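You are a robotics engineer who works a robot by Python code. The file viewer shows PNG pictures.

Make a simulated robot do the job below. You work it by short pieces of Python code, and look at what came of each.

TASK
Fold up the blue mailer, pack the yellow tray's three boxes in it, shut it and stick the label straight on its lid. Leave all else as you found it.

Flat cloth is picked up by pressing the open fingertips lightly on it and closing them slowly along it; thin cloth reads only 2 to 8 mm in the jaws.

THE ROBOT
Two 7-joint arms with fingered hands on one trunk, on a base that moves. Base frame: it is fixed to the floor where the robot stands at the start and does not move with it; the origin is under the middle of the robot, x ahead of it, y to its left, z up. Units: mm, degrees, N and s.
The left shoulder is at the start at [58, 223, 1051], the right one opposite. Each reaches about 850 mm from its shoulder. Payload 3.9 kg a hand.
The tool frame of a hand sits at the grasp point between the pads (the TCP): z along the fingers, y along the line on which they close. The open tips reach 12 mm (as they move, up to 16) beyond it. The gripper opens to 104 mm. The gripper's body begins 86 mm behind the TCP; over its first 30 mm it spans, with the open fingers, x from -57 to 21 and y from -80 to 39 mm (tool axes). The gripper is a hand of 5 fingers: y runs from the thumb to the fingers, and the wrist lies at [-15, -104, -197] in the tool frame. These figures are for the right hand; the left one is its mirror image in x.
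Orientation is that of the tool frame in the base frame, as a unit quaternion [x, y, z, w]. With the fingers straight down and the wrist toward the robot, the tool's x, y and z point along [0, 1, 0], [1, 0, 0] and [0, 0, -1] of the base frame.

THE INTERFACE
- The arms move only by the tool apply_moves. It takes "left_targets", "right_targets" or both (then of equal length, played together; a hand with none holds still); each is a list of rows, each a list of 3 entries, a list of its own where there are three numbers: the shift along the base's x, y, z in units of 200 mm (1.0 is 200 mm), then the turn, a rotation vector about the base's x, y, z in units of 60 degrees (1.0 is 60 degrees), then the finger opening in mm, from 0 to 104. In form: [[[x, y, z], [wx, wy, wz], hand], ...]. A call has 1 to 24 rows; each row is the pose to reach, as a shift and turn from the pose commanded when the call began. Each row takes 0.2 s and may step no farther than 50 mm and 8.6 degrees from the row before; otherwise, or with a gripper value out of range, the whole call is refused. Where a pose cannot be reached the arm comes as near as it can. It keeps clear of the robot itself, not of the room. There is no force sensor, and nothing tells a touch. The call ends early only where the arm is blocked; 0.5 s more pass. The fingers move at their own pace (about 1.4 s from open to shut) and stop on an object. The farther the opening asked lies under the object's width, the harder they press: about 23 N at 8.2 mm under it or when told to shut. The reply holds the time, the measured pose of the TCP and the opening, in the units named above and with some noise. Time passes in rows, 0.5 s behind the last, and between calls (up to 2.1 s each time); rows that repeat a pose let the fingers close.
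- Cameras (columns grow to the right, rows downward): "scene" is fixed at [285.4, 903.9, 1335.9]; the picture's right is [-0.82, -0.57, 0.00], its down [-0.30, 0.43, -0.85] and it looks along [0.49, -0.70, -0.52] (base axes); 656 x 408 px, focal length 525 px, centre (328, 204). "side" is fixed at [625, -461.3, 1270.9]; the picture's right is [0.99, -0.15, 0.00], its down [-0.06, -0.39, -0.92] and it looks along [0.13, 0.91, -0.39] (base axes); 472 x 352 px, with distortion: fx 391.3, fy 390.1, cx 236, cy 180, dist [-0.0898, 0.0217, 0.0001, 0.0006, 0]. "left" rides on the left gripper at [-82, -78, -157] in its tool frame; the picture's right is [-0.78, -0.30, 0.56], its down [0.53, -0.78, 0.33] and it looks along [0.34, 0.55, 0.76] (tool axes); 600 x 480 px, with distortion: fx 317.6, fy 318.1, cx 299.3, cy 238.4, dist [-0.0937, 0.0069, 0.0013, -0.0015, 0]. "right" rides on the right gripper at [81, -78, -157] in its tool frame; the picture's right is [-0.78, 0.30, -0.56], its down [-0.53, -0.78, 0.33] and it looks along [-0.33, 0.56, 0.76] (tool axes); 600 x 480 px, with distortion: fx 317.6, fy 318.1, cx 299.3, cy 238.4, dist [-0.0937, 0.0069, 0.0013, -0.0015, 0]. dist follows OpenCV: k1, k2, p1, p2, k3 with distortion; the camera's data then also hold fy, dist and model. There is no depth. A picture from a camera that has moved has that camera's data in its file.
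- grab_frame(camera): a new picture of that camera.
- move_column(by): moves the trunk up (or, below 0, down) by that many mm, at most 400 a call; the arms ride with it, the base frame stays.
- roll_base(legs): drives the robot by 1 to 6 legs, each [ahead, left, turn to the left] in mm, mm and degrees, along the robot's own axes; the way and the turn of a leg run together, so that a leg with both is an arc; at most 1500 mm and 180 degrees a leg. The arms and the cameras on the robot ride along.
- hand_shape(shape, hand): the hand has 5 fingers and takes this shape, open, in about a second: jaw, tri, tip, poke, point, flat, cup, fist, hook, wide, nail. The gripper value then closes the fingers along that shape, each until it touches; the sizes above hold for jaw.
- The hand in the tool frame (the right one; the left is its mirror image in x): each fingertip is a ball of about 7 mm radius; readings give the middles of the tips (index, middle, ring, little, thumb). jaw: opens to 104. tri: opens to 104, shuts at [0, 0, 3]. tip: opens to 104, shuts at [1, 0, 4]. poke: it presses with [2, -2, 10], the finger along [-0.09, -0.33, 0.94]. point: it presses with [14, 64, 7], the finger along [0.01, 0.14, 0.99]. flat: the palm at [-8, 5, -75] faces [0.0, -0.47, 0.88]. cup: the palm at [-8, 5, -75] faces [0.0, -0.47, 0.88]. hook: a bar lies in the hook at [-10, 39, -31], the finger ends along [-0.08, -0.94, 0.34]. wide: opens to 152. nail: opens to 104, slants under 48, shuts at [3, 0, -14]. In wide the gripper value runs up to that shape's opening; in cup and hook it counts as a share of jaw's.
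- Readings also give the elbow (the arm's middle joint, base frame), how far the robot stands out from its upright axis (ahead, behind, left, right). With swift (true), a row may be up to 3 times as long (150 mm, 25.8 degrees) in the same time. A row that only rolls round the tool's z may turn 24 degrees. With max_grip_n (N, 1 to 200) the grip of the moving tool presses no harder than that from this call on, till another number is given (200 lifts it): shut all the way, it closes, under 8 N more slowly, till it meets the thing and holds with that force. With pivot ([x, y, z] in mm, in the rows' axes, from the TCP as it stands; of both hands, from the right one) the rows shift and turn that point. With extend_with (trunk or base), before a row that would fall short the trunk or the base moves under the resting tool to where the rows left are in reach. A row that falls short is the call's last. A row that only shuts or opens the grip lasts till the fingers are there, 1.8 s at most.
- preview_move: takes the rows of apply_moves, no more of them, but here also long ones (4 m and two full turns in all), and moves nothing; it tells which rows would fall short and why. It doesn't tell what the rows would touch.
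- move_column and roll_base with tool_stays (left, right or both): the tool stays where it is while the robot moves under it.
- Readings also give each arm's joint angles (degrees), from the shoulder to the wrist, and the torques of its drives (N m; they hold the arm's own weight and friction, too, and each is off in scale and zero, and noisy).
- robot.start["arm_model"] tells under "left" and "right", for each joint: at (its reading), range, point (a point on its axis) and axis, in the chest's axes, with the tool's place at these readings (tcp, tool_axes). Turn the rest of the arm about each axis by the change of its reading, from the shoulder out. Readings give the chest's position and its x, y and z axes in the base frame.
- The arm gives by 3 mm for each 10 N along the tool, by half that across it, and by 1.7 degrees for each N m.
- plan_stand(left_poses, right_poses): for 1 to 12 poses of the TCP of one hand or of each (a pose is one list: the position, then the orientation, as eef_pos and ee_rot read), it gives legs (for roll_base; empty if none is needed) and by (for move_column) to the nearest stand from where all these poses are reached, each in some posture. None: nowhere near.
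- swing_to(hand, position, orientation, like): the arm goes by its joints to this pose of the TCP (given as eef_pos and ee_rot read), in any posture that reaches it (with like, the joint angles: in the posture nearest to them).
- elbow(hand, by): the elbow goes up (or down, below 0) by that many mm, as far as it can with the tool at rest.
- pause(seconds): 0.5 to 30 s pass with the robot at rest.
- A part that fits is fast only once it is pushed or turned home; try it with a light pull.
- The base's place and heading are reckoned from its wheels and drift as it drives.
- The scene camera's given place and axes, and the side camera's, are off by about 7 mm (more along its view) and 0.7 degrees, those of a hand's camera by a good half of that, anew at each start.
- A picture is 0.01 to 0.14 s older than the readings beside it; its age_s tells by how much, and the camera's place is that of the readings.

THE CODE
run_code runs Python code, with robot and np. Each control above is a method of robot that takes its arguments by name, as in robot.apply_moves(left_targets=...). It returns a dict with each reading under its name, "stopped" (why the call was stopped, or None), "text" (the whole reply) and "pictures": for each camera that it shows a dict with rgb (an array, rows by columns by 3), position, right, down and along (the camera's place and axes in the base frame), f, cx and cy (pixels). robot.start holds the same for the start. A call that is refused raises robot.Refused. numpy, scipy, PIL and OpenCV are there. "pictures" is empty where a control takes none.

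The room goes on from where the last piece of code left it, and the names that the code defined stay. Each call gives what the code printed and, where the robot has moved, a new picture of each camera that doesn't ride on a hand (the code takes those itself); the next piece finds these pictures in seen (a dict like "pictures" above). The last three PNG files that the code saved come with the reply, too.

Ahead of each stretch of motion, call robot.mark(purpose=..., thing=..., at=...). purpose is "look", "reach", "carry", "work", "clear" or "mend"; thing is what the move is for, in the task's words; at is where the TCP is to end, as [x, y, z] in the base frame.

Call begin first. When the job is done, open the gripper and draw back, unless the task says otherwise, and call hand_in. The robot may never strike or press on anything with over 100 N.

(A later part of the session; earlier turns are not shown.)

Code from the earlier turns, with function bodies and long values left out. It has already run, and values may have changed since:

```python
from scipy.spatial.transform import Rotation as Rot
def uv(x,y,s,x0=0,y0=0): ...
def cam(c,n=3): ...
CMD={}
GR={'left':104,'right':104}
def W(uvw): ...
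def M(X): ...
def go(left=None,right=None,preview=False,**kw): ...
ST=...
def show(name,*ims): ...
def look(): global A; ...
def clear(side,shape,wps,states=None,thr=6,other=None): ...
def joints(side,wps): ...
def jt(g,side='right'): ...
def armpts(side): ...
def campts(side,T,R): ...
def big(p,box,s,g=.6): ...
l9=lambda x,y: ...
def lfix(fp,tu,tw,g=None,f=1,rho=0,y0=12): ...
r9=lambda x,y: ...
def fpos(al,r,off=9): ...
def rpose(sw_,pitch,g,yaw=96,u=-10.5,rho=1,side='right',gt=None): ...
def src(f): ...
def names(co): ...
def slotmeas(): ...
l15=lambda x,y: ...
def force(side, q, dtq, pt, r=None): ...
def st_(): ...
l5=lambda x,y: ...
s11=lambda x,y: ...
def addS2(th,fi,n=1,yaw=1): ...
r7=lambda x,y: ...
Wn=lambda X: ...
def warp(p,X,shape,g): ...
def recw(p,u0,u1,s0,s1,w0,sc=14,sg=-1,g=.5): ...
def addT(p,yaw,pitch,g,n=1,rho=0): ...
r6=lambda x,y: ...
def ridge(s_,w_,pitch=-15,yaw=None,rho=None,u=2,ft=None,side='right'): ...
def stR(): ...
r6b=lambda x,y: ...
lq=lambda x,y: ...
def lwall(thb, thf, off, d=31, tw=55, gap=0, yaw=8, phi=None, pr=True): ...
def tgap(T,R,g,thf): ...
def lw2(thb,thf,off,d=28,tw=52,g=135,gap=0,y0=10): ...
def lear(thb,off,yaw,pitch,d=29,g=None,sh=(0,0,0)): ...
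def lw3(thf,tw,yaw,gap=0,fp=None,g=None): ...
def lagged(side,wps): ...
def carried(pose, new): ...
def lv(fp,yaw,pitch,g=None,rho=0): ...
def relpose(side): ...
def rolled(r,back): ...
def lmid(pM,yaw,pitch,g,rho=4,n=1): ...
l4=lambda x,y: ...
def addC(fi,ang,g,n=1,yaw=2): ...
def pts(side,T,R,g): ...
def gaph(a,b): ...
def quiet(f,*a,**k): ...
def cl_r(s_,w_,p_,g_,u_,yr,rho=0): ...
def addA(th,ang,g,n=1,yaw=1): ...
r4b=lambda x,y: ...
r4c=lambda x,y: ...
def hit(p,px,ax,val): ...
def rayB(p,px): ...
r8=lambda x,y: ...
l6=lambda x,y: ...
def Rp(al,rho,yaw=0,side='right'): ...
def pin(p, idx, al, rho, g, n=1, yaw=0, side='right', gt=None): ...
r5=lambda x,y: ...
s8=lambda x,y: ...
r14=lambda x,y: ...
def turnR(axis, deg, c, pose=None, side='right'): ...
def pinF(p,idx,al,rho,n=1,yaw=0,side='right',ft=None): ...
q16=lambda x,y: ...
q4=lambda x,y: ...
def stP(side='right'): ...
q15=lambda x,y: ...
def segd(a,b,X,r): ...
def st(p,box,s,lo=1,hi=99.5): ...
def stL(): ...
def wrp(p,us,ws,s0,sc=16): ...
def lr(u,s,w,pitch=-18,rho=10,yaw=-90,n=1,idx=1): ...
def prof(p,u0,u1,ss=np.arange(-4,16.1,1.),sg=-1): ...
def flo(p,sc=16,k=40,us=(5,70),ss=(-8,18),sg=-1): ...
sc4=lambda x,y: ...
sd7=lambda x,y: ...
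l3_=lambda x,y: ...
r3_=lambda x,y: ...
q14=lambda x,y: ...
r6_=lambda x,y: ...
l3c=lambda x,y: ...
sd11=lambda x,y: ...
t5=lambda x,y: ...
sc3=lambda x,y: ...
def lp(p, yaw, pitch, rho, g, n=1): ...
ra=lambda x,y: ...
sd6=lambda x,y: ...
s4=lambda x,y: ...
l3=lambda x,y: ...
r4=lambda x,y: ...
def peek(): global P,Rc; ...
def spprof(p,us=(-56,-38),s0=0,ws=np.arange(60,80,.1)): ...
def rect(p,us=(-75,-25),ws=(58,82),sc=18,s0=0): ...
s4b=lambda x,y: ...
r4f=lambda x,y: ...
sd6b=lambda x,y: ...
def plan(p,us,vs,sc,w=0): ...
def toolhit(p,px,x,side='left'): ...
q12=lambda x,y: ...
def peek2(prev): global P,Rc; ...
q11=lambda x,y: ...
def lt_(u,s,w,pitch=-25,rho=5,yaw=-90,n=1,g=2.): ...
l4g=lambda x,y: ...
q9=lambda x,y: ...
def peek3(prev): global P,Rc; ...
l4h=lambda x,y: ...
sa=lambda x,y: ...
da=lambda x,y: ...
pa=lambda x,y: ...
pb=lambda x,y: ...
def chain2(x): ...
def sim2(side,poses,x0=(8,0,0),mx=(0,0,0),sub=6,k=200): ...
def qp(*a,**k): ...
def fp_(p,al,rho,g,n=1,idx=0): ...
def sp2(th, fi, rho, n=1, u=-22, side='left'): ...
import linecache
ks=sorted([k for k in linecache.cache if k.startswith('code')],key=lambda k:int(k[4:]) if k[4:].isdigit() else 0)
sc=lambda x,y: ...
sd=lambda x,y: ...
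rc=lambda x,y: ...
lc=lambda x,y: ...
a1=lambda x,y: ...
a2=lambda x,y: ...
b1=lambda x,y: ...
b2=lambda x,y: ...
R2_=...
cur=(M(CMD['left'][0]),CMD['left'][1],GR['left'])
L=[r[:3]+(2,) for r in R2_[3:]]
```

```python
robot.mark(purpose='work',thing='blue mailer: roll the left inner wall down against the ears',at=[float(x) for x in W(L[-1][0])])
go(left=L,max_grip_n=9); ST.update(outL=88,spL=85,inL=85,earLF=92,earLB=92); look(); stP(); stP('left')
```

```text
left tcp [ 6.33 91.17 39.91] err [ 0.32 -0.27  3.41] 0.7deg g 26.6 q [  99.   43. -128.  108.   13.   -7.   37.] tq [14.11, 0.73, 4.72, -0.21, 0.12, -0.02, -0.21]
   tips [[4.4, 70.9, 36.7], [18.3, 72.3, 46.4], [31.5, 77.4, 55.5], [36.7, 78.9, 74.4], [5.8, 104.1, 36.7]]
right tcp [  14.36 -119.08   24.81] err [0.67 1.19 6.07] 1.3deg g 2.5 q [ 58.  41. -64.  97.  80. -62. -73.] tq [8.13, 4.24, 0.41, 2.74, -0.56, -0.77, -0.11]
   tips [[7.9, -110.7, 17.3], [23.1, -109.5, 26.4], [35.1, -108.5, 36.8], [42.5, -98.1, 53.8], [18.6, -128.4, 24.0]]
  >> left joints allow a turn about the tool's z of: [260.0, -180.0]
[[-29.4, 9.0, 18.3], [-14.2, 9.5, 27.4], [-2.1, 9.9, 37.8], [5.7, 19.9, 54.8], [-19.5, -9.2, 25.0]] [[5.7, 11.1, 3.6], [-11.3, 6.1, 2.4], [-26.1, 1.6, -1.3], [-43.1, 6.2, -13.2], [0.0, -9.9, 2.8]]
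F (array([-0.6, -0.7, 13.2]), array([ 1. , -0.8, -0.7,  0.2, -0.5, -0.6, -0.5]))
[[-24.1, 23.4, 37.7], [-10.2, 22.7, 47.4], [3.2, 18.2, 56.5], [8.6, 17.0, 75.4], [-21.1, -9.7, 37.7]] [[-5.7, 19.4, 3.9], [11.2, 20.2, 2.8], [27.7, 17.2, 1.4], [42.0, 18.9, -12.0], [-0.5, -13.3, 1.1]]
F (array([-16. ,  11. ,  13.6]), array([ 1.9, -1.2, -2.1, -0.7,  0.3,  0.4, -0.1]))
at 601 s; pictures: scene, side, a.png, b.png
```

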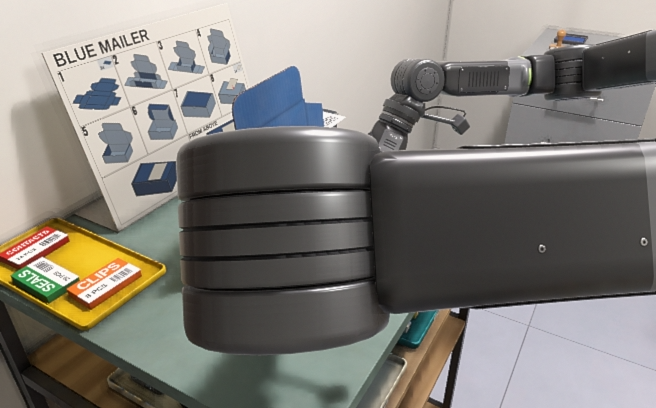

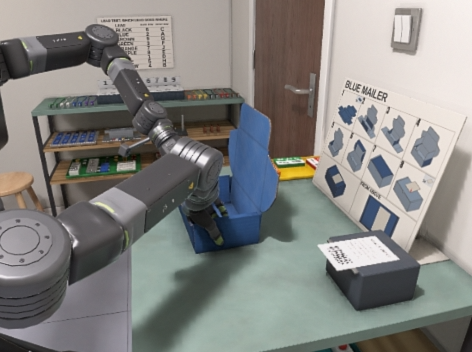

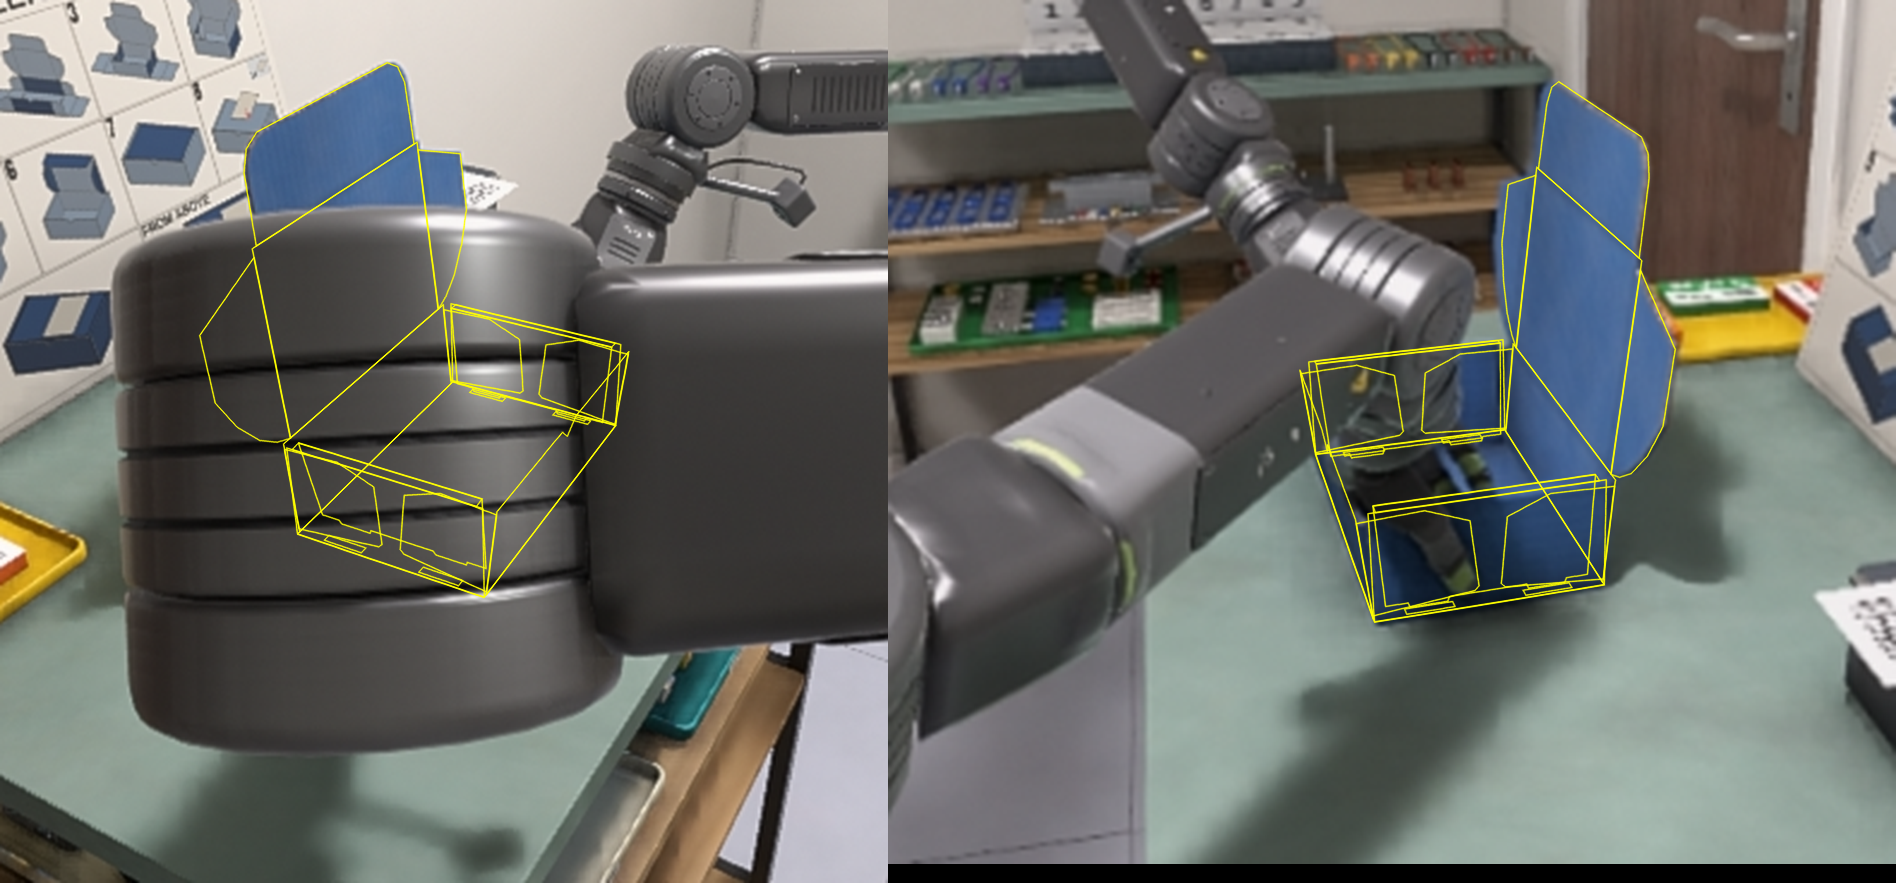

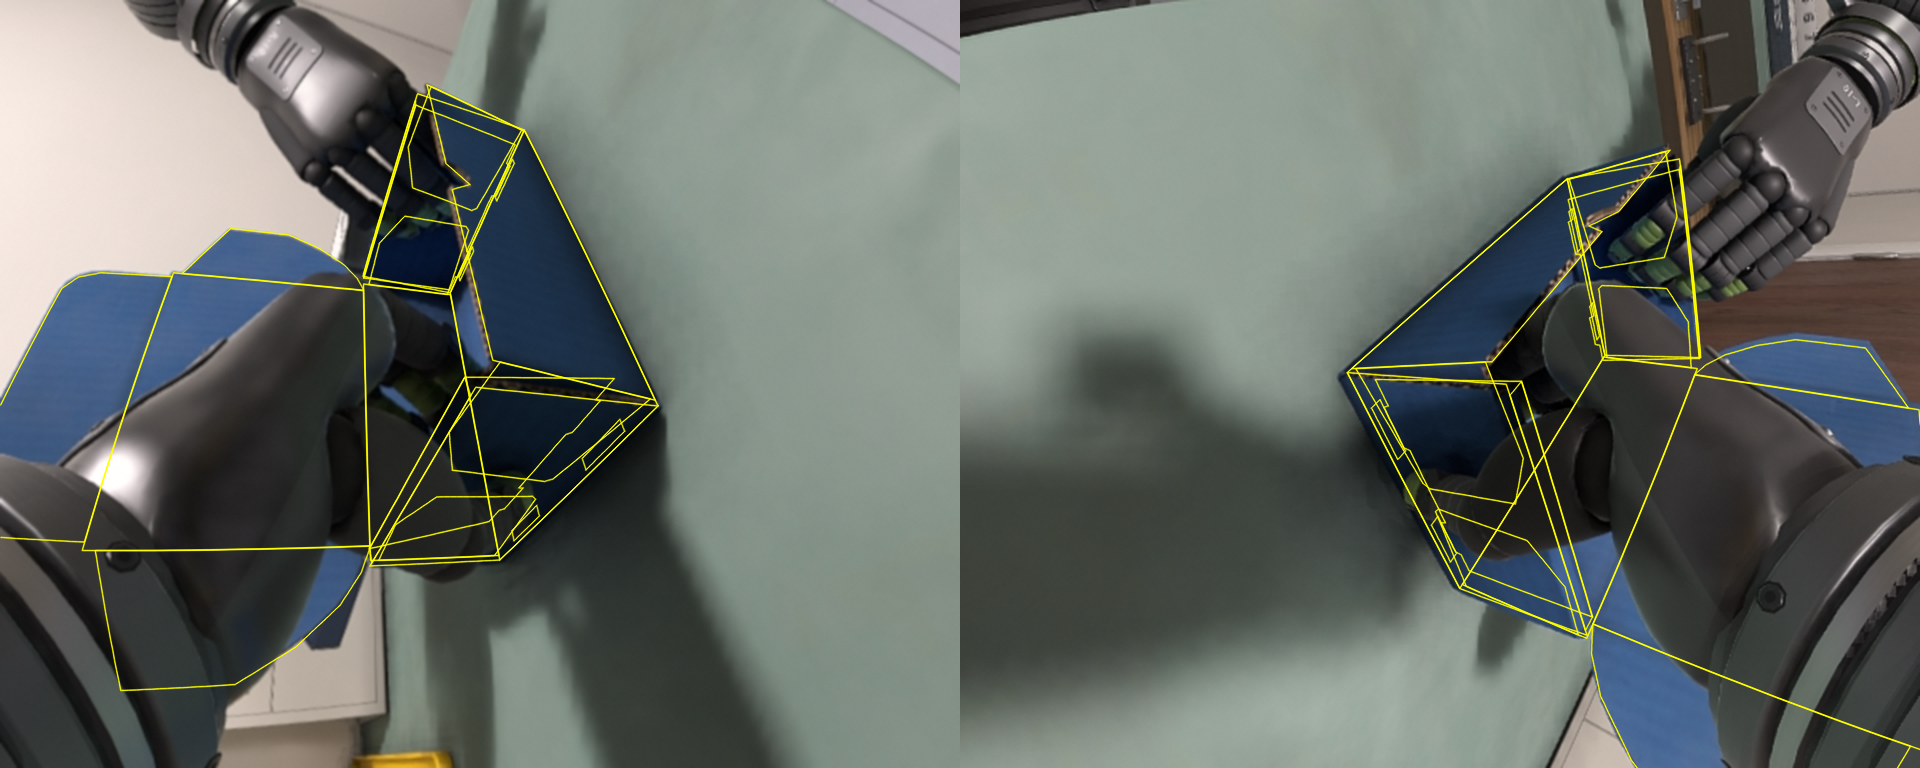

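```python
Rc=cam('right',10); P=cam('left',10); Sd=cam('side',8)
show('a.png',big(Rc,(370,80,510,240),7,g=.45),big(Sd,(190,150,260,230),13,g=.6))
show('b.png',big(P,(210,150,440,380),6,g=.4))
r=robot.grab_frame(camera='left'); print(r['text'][:300])
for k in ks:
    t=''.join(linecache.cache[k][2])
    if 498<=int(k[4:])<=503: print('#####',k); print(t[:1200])
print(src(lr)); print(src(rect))
```

```text
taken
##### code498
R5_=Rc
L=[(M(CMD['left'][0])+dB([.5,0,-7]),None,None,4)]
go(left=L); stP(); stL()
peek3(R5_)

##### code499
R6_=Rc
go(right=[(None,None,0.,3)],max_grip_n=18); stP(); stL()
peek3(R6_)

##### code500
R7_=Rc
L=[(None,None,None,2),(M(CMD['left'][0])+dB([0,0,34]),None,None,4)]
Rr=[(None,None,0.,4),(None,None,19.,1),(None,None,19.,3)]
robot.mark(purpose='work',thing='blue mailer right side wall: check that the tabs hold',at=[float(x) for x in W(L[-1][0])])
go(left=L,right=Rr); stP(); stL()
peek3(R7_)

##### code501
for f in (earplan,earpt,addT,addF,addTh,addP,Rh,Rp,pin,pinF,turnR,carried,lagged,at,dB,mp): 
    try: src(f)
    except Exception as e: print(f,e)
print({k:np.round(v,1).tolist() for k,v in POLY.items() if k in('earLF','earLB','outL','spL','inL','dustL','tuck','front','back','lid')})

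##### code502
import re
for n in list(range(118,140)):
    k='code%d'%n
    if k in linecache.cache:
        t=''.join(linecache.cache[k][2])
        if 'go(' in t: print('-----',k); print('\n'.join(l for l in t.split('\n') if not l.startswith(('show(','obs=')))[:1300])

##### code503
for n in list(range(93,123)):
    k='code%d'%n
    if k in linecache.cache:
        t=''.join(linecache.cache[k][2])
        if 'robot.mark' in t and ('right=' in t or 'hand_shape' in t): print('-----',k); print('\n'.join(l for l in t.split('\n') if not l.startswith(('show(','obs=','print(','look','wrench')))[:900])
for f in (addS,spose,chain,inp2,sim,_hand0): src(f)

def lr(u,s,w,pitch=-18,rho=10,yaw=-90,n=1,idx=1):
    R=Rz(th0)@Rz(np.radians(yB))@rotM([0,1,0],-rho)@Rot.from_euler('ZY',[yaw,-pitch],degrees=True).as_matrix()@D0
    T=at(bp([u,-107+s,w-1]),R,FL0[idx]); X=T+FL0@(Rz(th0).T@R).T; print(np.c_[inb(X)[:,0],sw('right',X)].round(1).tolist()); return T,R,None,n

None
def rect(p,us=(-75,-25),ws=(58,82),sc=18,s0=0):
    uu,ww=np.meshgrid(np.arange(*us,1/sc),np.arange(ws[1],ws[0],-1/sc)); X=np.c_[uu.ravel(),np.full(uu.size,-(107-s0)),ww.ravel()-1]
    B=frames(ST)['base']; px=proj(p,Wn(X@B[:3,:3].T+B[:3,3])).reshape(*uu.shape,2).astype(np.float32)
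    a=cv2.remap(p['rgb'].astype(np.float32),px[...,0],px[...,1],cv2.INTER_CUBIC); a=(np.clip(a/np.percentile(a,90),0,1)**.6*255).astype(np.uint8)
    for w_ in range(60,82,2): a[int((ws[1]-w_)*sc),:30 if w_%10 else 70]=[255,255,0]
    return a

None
at 601 s; pictures: a.png, b.png
```

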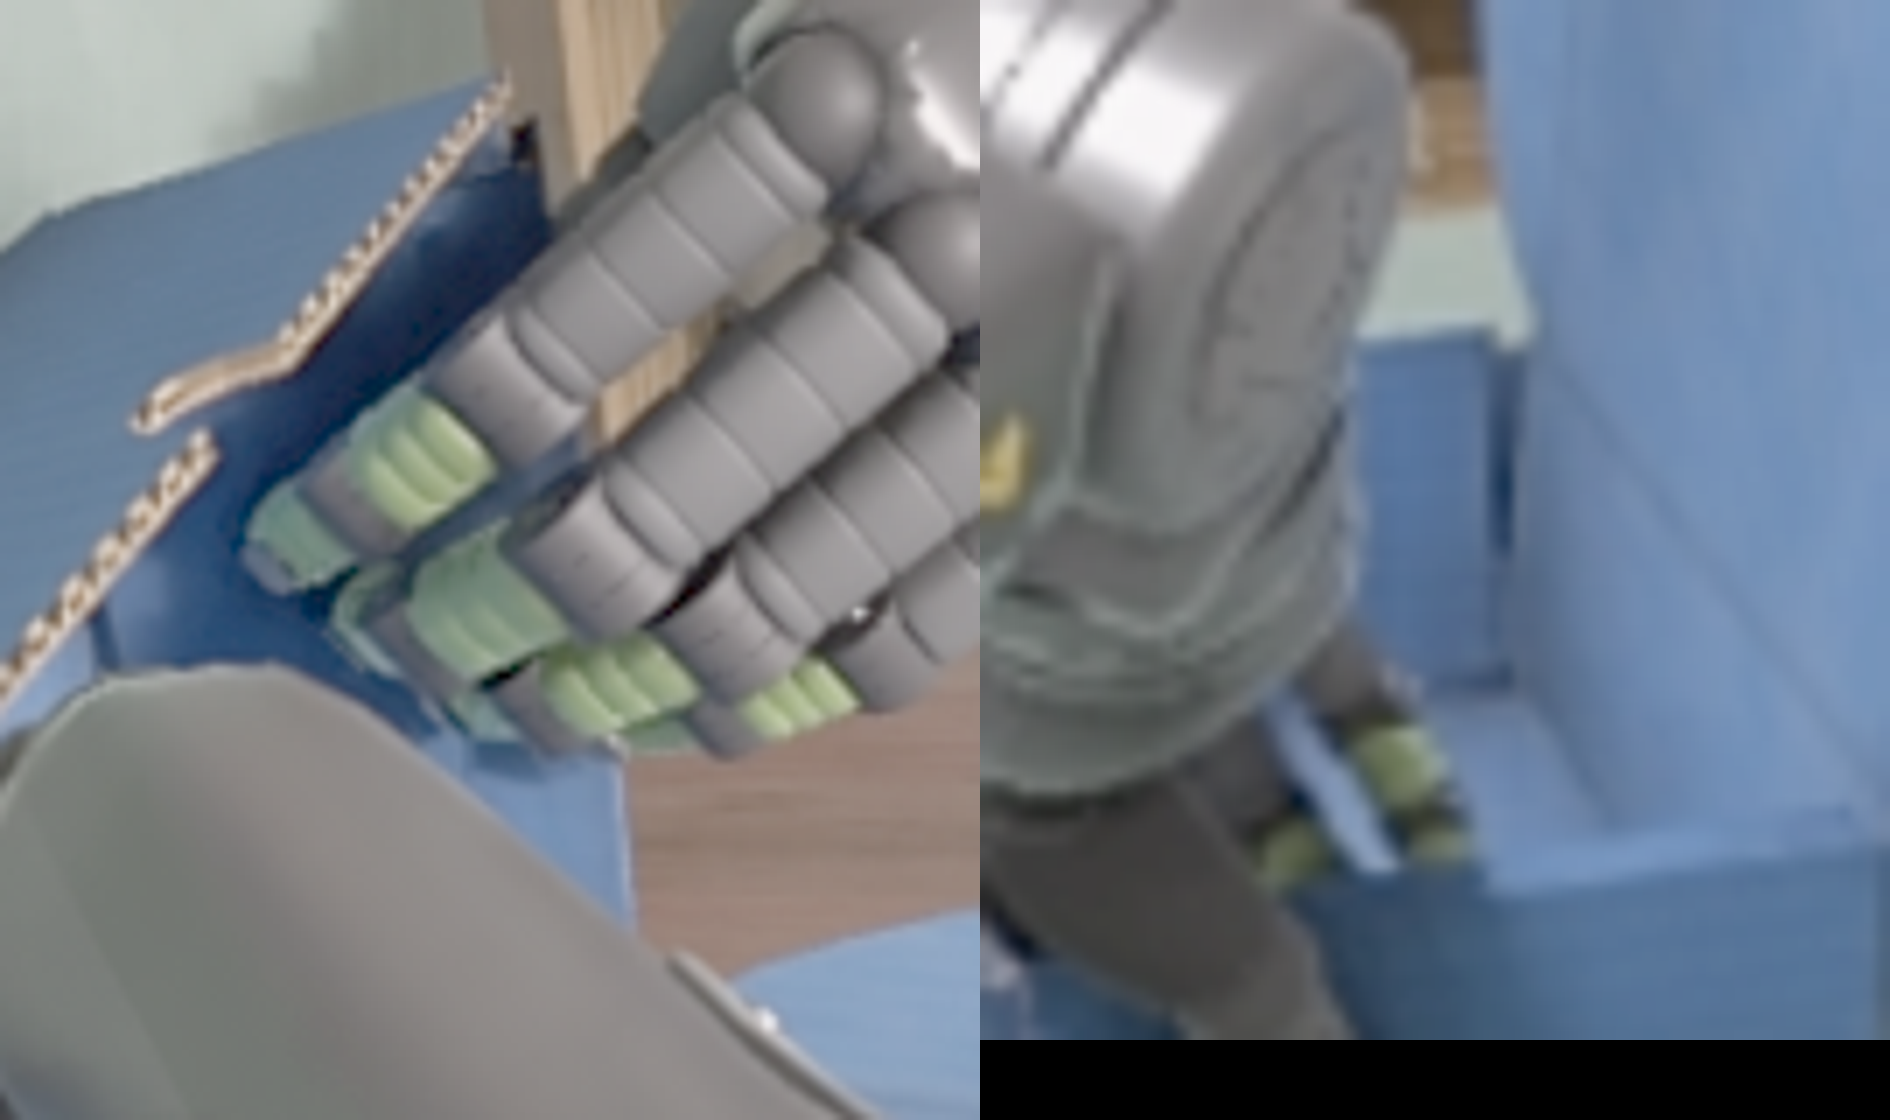

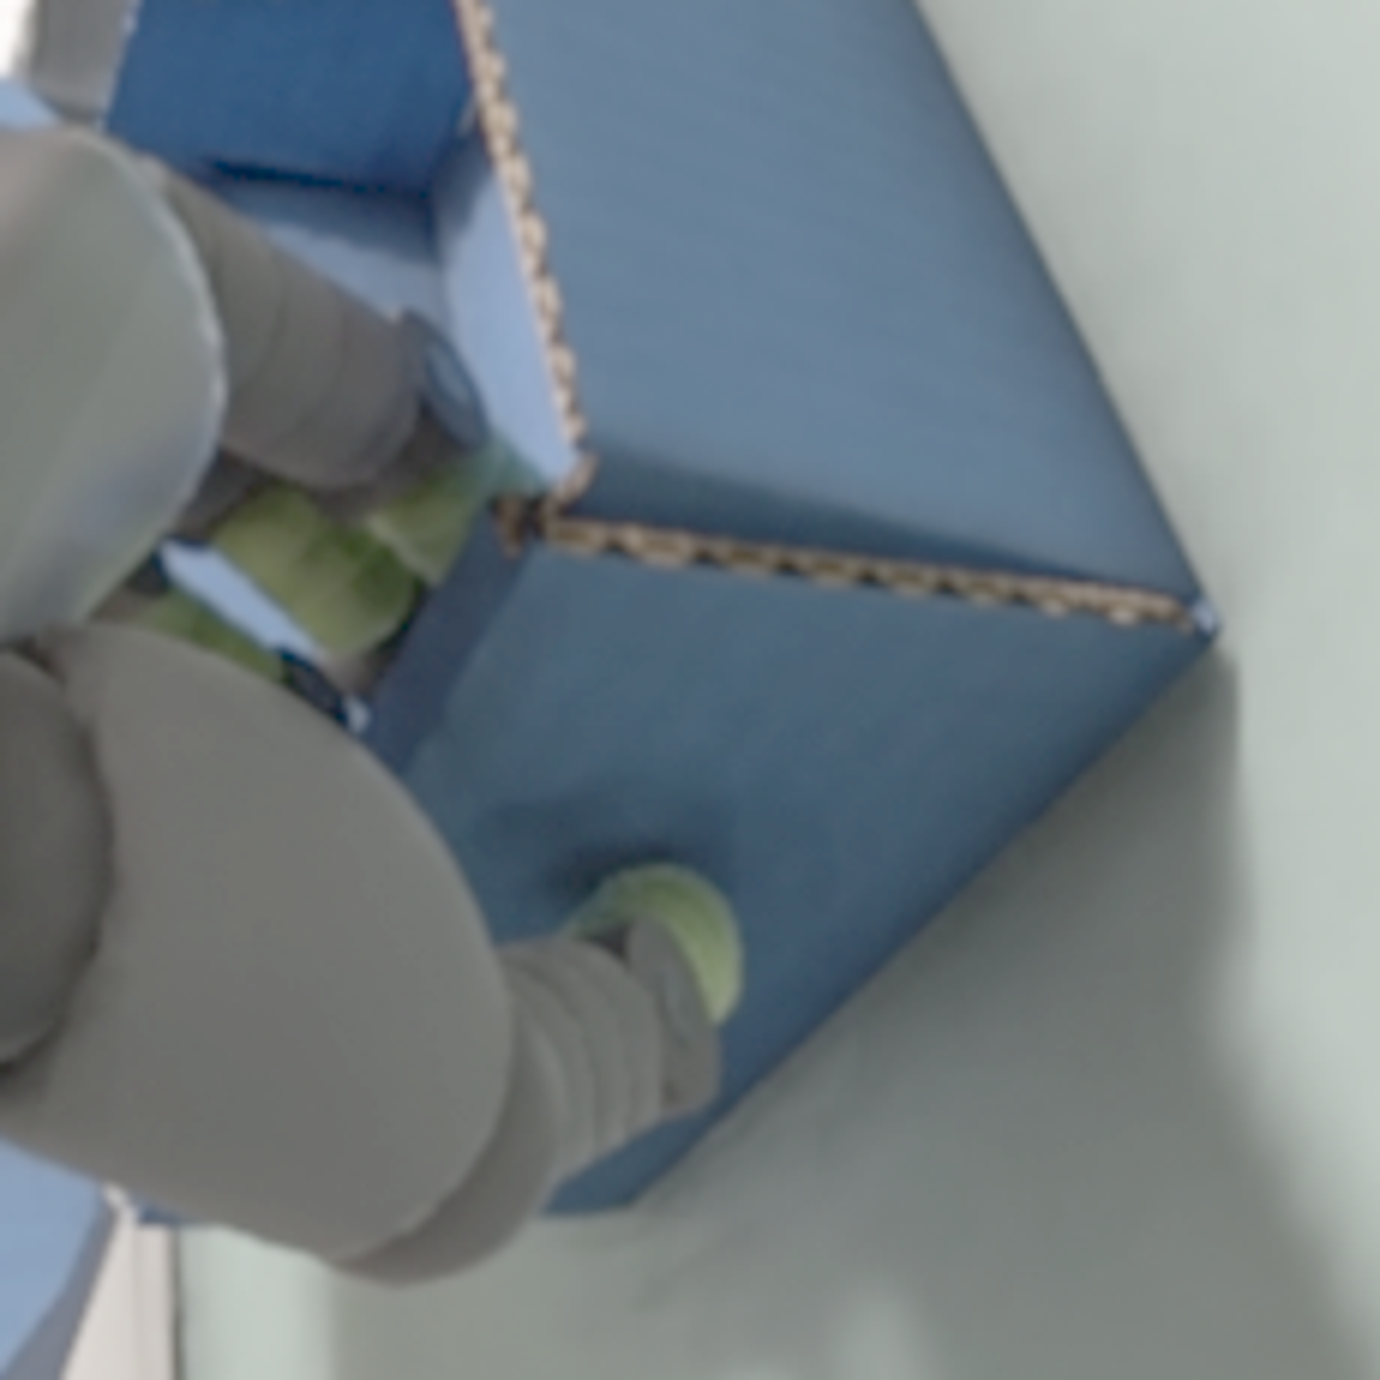

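```python
robot.mark(purpose='work',thing='blue mailer: press the left inner wall out against the ears',at=[float(x) for x in CMD['left'][0]])
go(left=[(None,None,0.,3)],max_grip_n=22); stP(); stP('left')
Rc=cam('right',10); P=cam('left',10); Sd=cam('side',8)
show('a.png',big(Rc,(370,80,510,240),7,g=.45),big(Sd,(190,150,260,230),13,g=.6))
show('b.png',big(P,(210,150,440,380),6,g=.4))
```

```text
left tcp [ 4.79 91.91 39.61] err [-1.22  0.46  3.11] 1.0deg g 15.1 q [  99.   43. -128.  108.   13.   -7.   37.] tq [15.01, -0.22, 4.77, -0.94, 0.23, -0.07, -0.12]
   tips [[2.1, 76.0, 35.7], [17.1, 77.5, 44.7], [29.6, 80.6, 56.9], [35.2, 85.2, 72.9], [3.9, 100.2, 37.2]]
right tcp [  14.26 -119.07   24.81] err [0.57 1.2  6.07] 1.2deg g 2.3 q [ 58.  41. -64.  97.  80. -62. -73.] tq [8.67, 4.47, 0.51, 3.27, -0.38, -0.73, -0.21]
   tips [[7.8, -110.7, 17.3], [24.3, -109.4, 24.6], [35.0, -108.5, 36.7], [42.4, -98.0, 53.7], [18.5, -128.4, 24.1]]
  >> left joints allow a turn about the tool's z of: [260.0, -180.0]
[[-29.5, 9.0, 18.3], [-12.9, 9.5, 25.6], [-2.2, 9.9, 37.7], [5.7, 20.0, 54.7], [-19.6, -9.2, 25.1]] [[5.7, 11.1, 3.6], [-11.7, 6.1, 4.6], [-26.1, 1.6, -1.3], [-43.1, 6.2, -13.2], [0.0, -9.9, 2.8]]
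F (array([ 0.5, -0.2, 11.6]), array([ 1.1, -0.6, -1. ,  0.3, -0.5, -0.5, -0.6]))
[[-26.1, 18.2, 36.7], [-11.1, 17.5, 45.7], [1.5, 14.9, 57.9], [7.3, 10.7, 73.9], [-23.2, -5.9, 38.2]] [[-6.2, 15.0, 3.6], [11.4, 15.6, 3.7], [28.6, 14.9, -0.4], [42.1, 13.1, -11.5], [-1.0, -8.6, 0.7]]
F (array([-18.4,  13.1,  14.6]), array([ 2.4, -1.6, -2.7, -0.9,  0.5,  0.4,  0. ]))
at 602 s; pictures: scene, side, a.png, b.png
```

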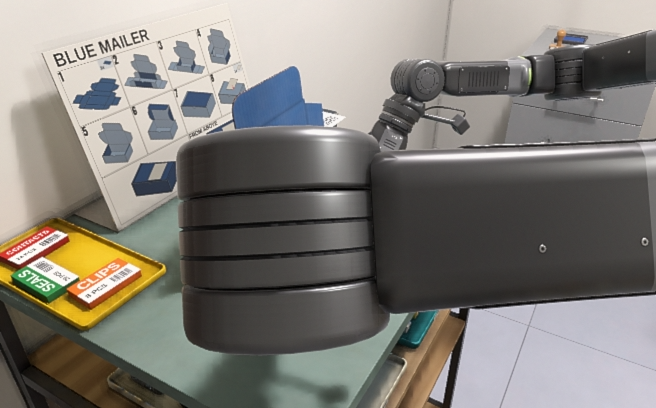

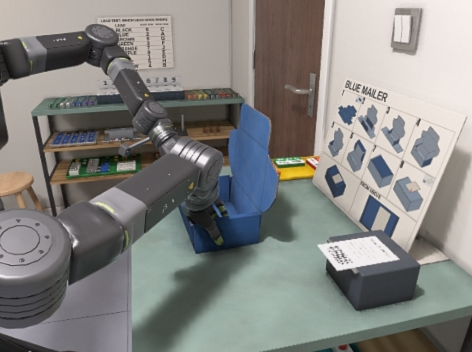

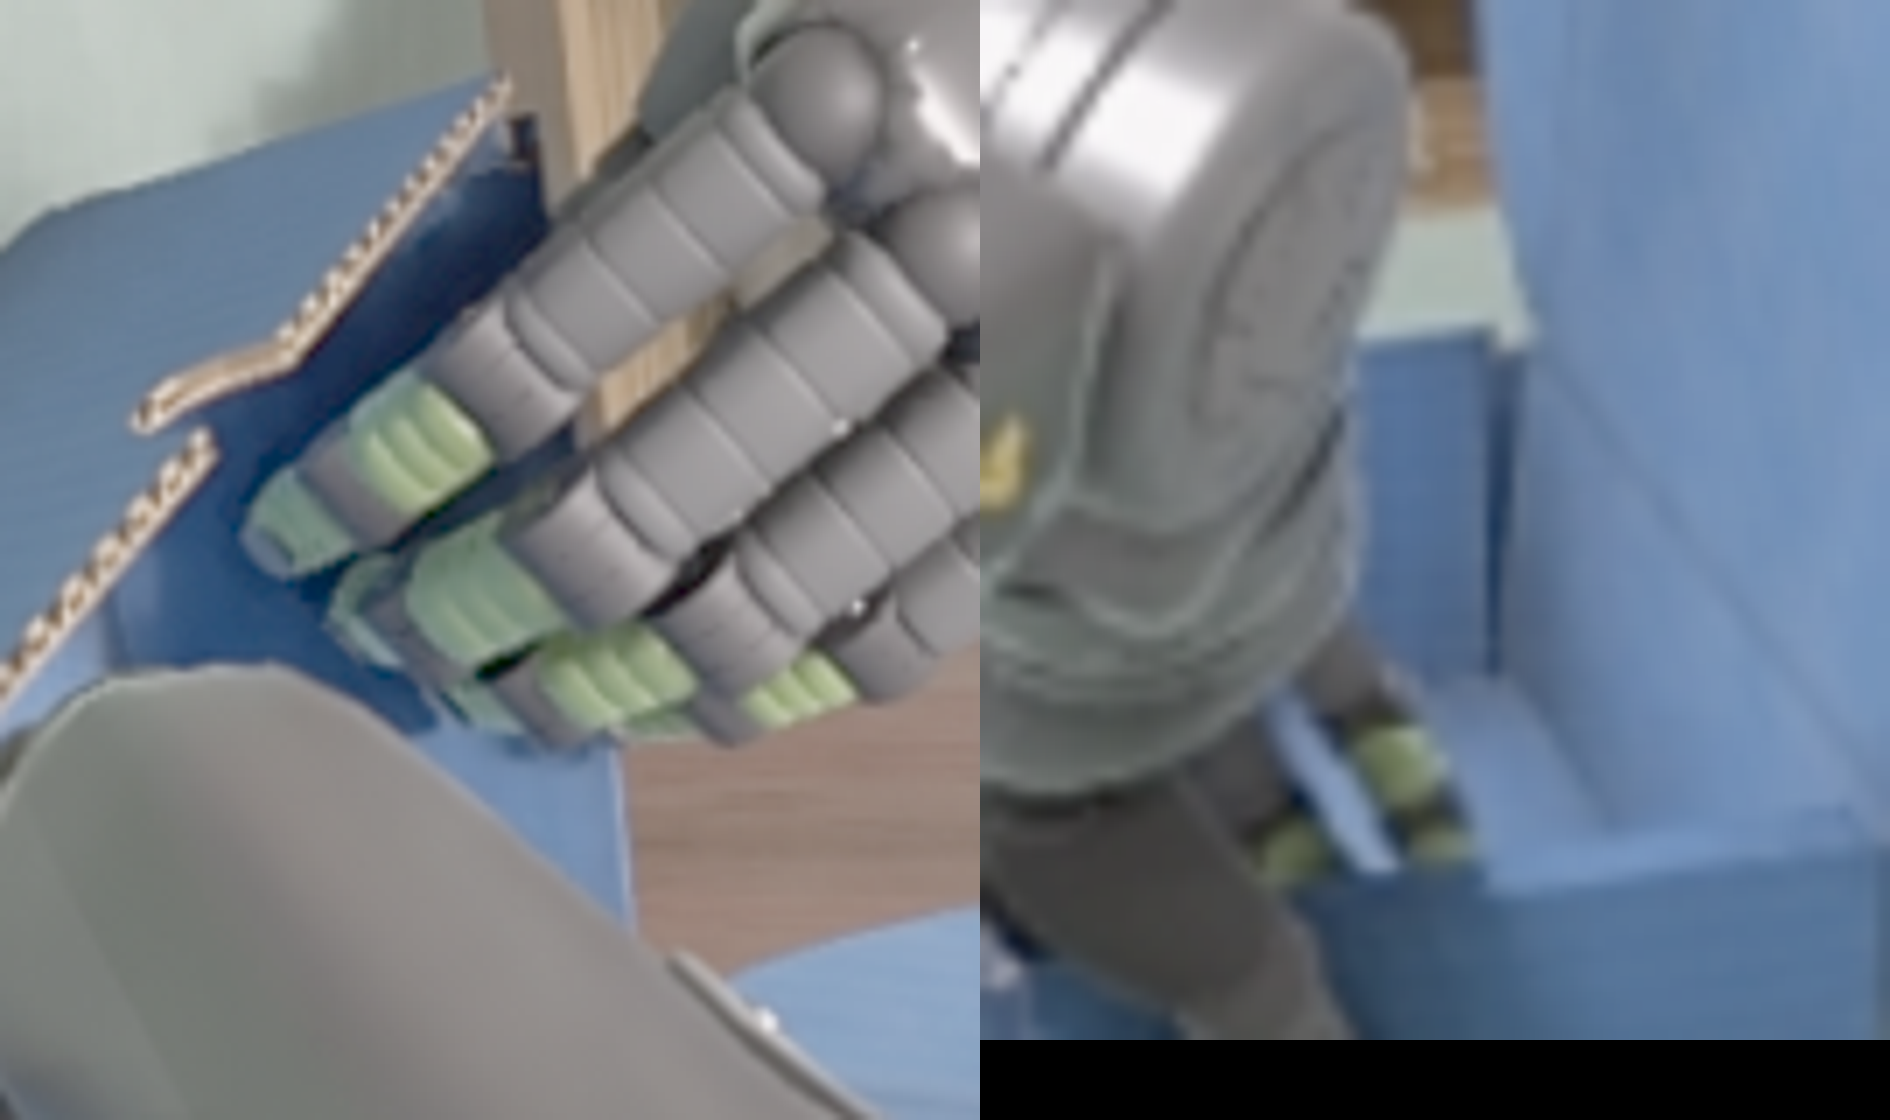

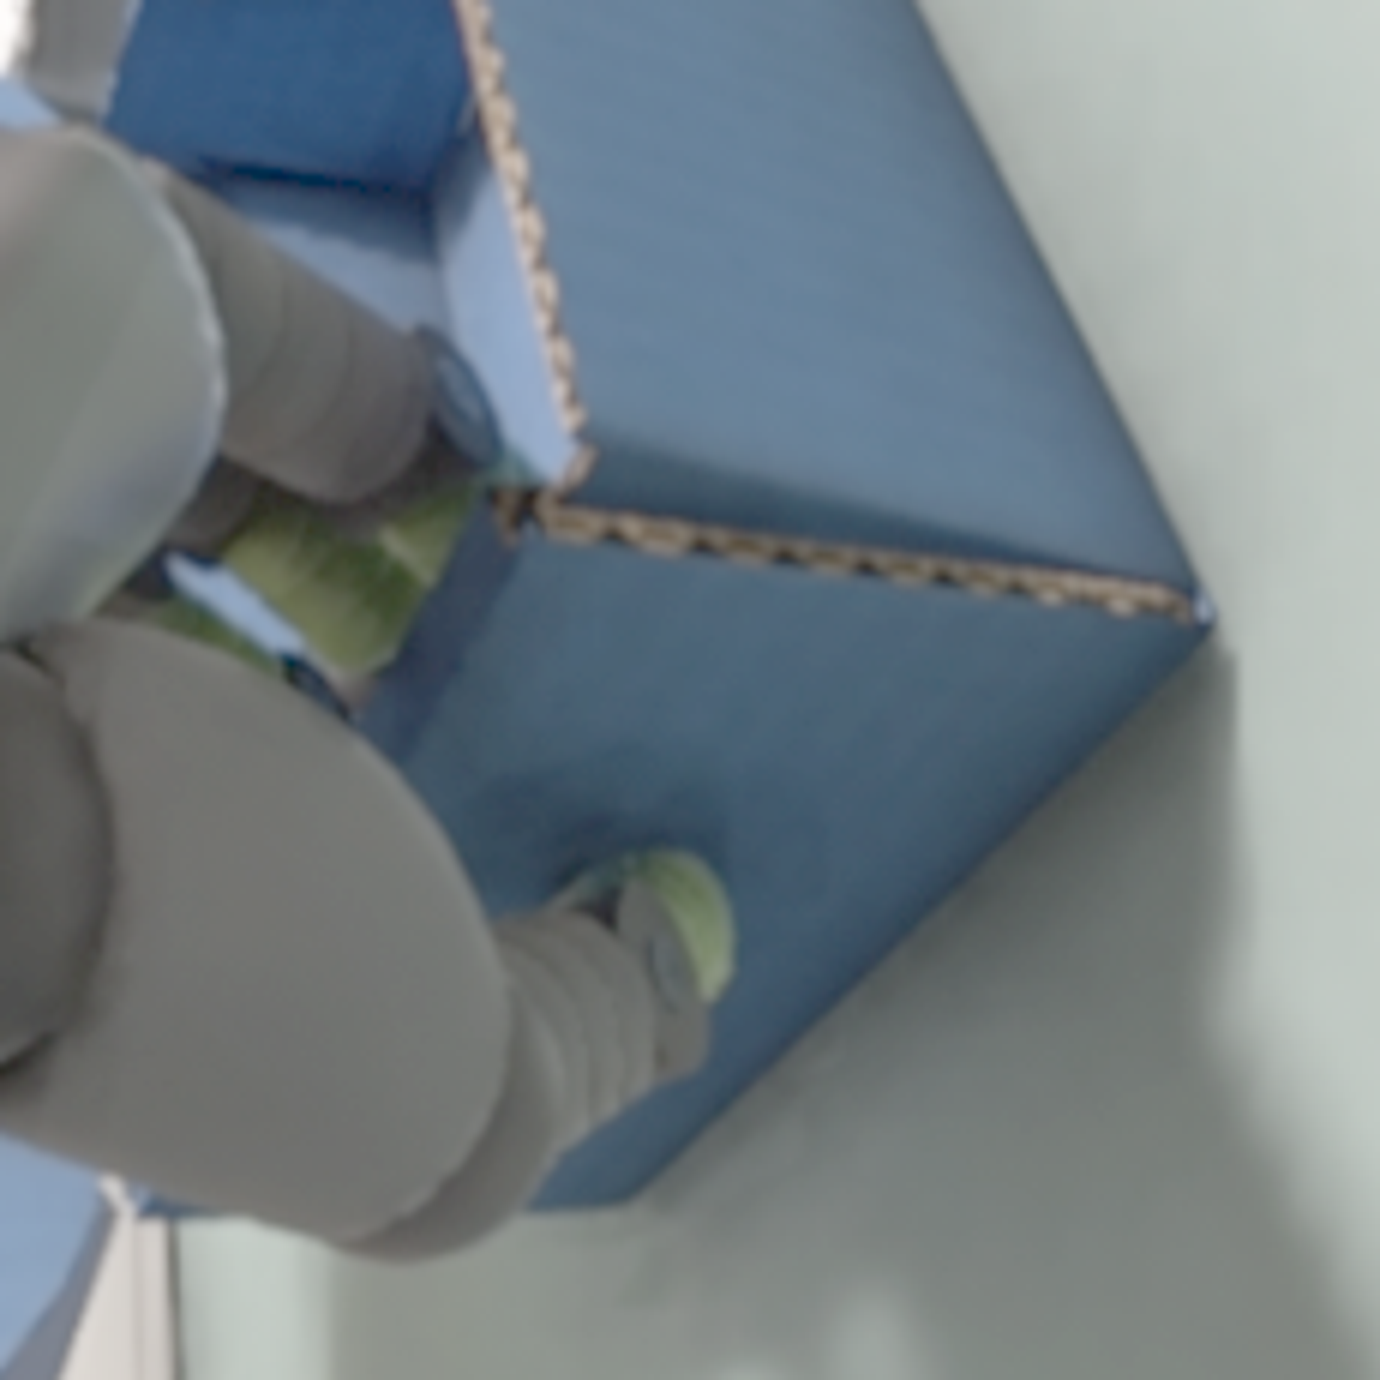

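```python
X=hit(Sd,uv(1475-980,675,13,190,150),2,0); print('foot side',X.round(1),107-X[1])
X=hit(Rc,uv(108,640,7,370,80),2,0); print('foot right',X.round(1),107-X[1])
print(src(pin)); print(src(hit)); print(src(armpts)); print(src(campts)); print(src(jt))
for al in (3,11): p=pin([-19,-8.5,25],4,al,-32,8,side='left')
print(Rot.from_matrix(CMD['left'][1]@p[1].T).as_rotvec(degrees=True))
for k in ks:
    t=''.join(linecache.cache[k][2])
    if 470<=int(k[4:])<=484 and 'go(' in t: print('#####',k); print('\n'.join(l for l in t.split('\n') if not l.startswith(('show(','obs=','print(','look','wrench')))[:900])
```

```text
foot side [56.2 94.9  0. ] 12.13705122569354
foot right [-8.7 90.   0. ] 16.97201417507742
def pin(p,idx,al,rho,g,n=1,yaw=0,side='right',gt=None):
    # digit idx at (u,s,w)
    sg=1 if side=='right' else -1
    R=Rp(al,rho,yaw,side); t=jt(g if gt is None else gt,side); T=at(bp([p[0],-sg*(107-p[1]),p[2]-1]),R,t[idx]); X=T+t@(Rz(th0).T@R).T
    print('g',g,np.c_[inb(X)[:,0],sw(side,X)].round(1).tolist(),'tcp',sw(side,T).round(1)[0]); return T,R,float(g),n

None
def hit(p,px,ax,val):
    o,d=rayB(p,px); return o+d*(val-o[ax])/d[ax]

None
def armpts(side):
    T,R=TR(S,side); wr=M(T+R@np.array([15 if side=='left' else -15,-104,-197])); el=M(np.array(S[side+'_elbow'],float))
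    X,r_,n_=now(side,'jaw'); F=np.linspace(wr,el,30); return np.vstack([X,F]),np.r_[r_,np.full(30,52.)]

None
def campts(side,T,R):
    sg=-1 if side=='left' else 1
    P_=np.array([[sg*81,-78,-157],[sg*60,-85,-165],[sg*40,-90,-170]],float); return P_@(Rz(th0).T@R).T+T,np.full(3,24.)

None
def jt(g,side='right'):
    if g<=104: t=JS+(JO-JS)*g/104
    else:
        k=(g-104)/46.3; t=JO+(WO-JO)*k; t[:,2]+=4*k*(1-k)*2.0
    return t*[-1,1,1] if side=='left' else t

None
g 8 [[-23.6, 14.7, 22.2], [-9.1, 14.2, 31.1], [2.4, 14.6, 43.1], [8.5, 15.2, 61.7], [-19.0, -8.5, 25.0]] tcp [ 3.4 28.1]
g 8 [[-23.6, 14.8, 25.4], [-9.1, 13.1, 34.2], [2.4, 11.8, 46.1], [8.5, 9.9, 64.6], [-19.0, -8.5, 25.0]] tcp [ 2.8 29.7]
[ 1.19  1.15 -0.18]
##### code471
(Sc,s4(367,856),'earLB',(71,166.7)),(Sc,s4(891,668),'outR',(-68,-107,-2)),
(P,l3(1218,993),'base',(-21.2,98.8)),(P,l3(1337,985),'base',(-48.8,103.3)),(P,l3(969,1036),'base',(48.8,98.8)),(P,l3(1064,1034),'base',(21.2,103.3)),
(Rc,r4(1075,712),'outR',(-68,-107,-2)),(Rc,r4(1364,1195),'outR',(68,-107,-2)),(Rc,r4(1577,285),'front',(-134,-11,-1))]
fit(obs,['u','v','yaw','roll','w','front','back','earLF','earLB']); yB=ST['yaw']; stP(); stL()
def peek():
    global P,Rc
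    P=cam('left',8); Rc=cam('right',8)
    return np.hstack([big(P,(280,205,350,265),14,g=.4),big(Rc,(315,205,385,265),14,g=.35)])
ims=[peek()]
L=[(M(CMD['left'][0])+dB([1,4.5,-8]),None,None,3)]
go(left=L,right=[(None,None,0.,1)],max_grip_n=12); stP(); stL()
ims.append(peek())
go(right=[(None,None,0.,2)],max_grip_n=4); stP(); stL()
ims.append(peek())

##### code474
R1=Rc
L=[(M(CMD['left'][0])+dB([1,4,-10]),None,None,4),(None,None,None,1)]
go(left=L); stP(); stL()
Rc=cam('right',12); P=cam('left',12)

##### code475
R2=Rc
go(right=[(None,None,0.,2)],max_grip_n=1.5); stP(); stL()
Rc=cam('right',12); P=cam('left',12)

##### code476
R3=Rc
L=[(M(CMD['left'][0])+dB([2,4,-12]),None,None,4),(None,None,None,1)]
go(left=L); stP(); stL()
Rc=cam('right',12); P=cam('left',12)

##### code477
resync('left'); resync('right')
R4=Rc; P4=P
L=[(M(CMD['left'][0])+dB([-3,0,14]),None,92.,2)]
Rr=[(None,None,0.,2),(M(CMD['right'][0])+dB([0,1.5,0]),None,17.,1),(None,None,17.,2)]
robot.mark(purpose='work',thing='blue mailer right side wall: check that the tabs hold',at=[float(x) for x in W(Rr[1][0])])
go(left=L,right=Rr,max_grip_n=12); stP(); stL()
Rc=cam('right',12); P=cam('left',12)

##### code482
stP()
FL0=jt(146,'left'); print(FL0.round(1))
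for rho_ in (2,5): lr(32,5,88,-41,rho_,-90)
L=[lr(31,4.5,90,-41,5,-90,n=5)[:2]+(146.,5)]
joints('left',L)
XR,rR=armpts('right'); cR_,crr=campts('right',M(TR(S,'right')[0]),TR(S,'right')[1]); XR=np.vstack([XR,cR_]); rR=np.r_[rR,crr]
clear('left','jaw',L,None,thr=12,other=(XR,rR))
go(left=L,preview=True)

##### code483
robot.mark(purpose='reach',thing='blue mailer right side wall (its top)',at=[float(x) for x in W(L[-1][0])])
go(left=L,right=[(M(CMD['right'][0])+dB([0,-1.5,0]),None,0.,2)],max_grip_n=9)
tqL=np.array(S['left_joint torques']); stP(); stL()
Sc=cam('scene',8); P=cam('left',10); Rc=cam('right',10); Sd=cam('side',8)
at 602 s; pictures: none, as the robot has not moved
```

```python
p=qp([-19,-8.0,23],4,11,-32,8,side='left')
L=[(None,None,21.,1),(p[0],p[1],20.,3),(None,None,0.,3)]
robot.mark(purpose='work',thing='blue mailer: press the left inner wall out against the ears',at=[float(x) for x in W(p[0])])
go(left=L,max_grip_n=22); stP(); stP('left')
Rc=cam('right',10); P=cam('left',10); Sd=cam('side',8)
show('a.png',big(Rc,(370,80,510,240),7,g=.45),big(Sd,(190,150,260,230),13,g=.6))
show('b.png',big(P,(210,150,440,380),6,g=.4))
```

```text
left tcp [ 8.26 93.72 26.71] err [ 1.28  2.54 -0.01] 1.1deg g 15.2 q [  94.   45. -124.  107.   10.   -7.   35.] tq [17.06, -1.19, 7.57, 0.72, 0.17, 0.58, 0.02]
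   tips [[5.5, 80.0, 23.0], [19.0, 80.7, 33.2], [32.7, 82.9, 44.7], [37.6, 83.8, 61.7], [7.2, 100.6, 23.7]]
right tcp [  14.18 -118.76   24.91] err [0.49 1.51 6.17] 1.1deg g 2.3 q [ 58.  41. -64.  97.  80. -62. -73.] tq [7.86, 4.37, 1.3, 2.37, -0.45, -0.5, -0.16]
   tips [[7.8, -110.4, 17.3], [24.2, -109.1, 24.7], [34.9, -108.2, 36.9], [42.2, -97.7, 53.9], [18.5, -128.1, 24.2]]
  >> left joints allow a turn about the tool's z of: [250.0, -180.0]
[[-29.5, 9.3, 18.3], [-13.0, 9.9, 25.7], [-2.3, 10.2, 37.9], [5.5, 20.3, 54.9], [-19.7, -8.9, 25.2]] [[5.7, 11.1, 3.6], [-11.7, 6.1, 4.6], [-26.1, 1.6, -1.3], [-43.1, 6.2, -13.2], [0.0, -9.9, 2.8]]
F (array([-1.5, -0.8, 13.2]), array([ 0.4, -0.6, -0.1, -0. , -0.3, -0.5, -0.5]))
[[-22.6, 14.4, 24.0], [-9.1, 14.3, 34.2], [4.8, 12.8, 45.7], [9.7, 12.1, 62.7], [-19.8, -6.1, 24.7]] [[-6.1, 12.7, 3.2], [10.7, 14.4, 2.0], [28.6, 14.9, -0.4], [41.8, 17.2, -12.0], [-1.5, -7.3, 1.1]]
F (array([-17.5,  15.3,   9.3]), array([ 2.2, -1.2, -2.4, -0.7,  0.4,  0.3,  0. ]))
at 606 s; pictures: scene, side, a.png, b.png
```

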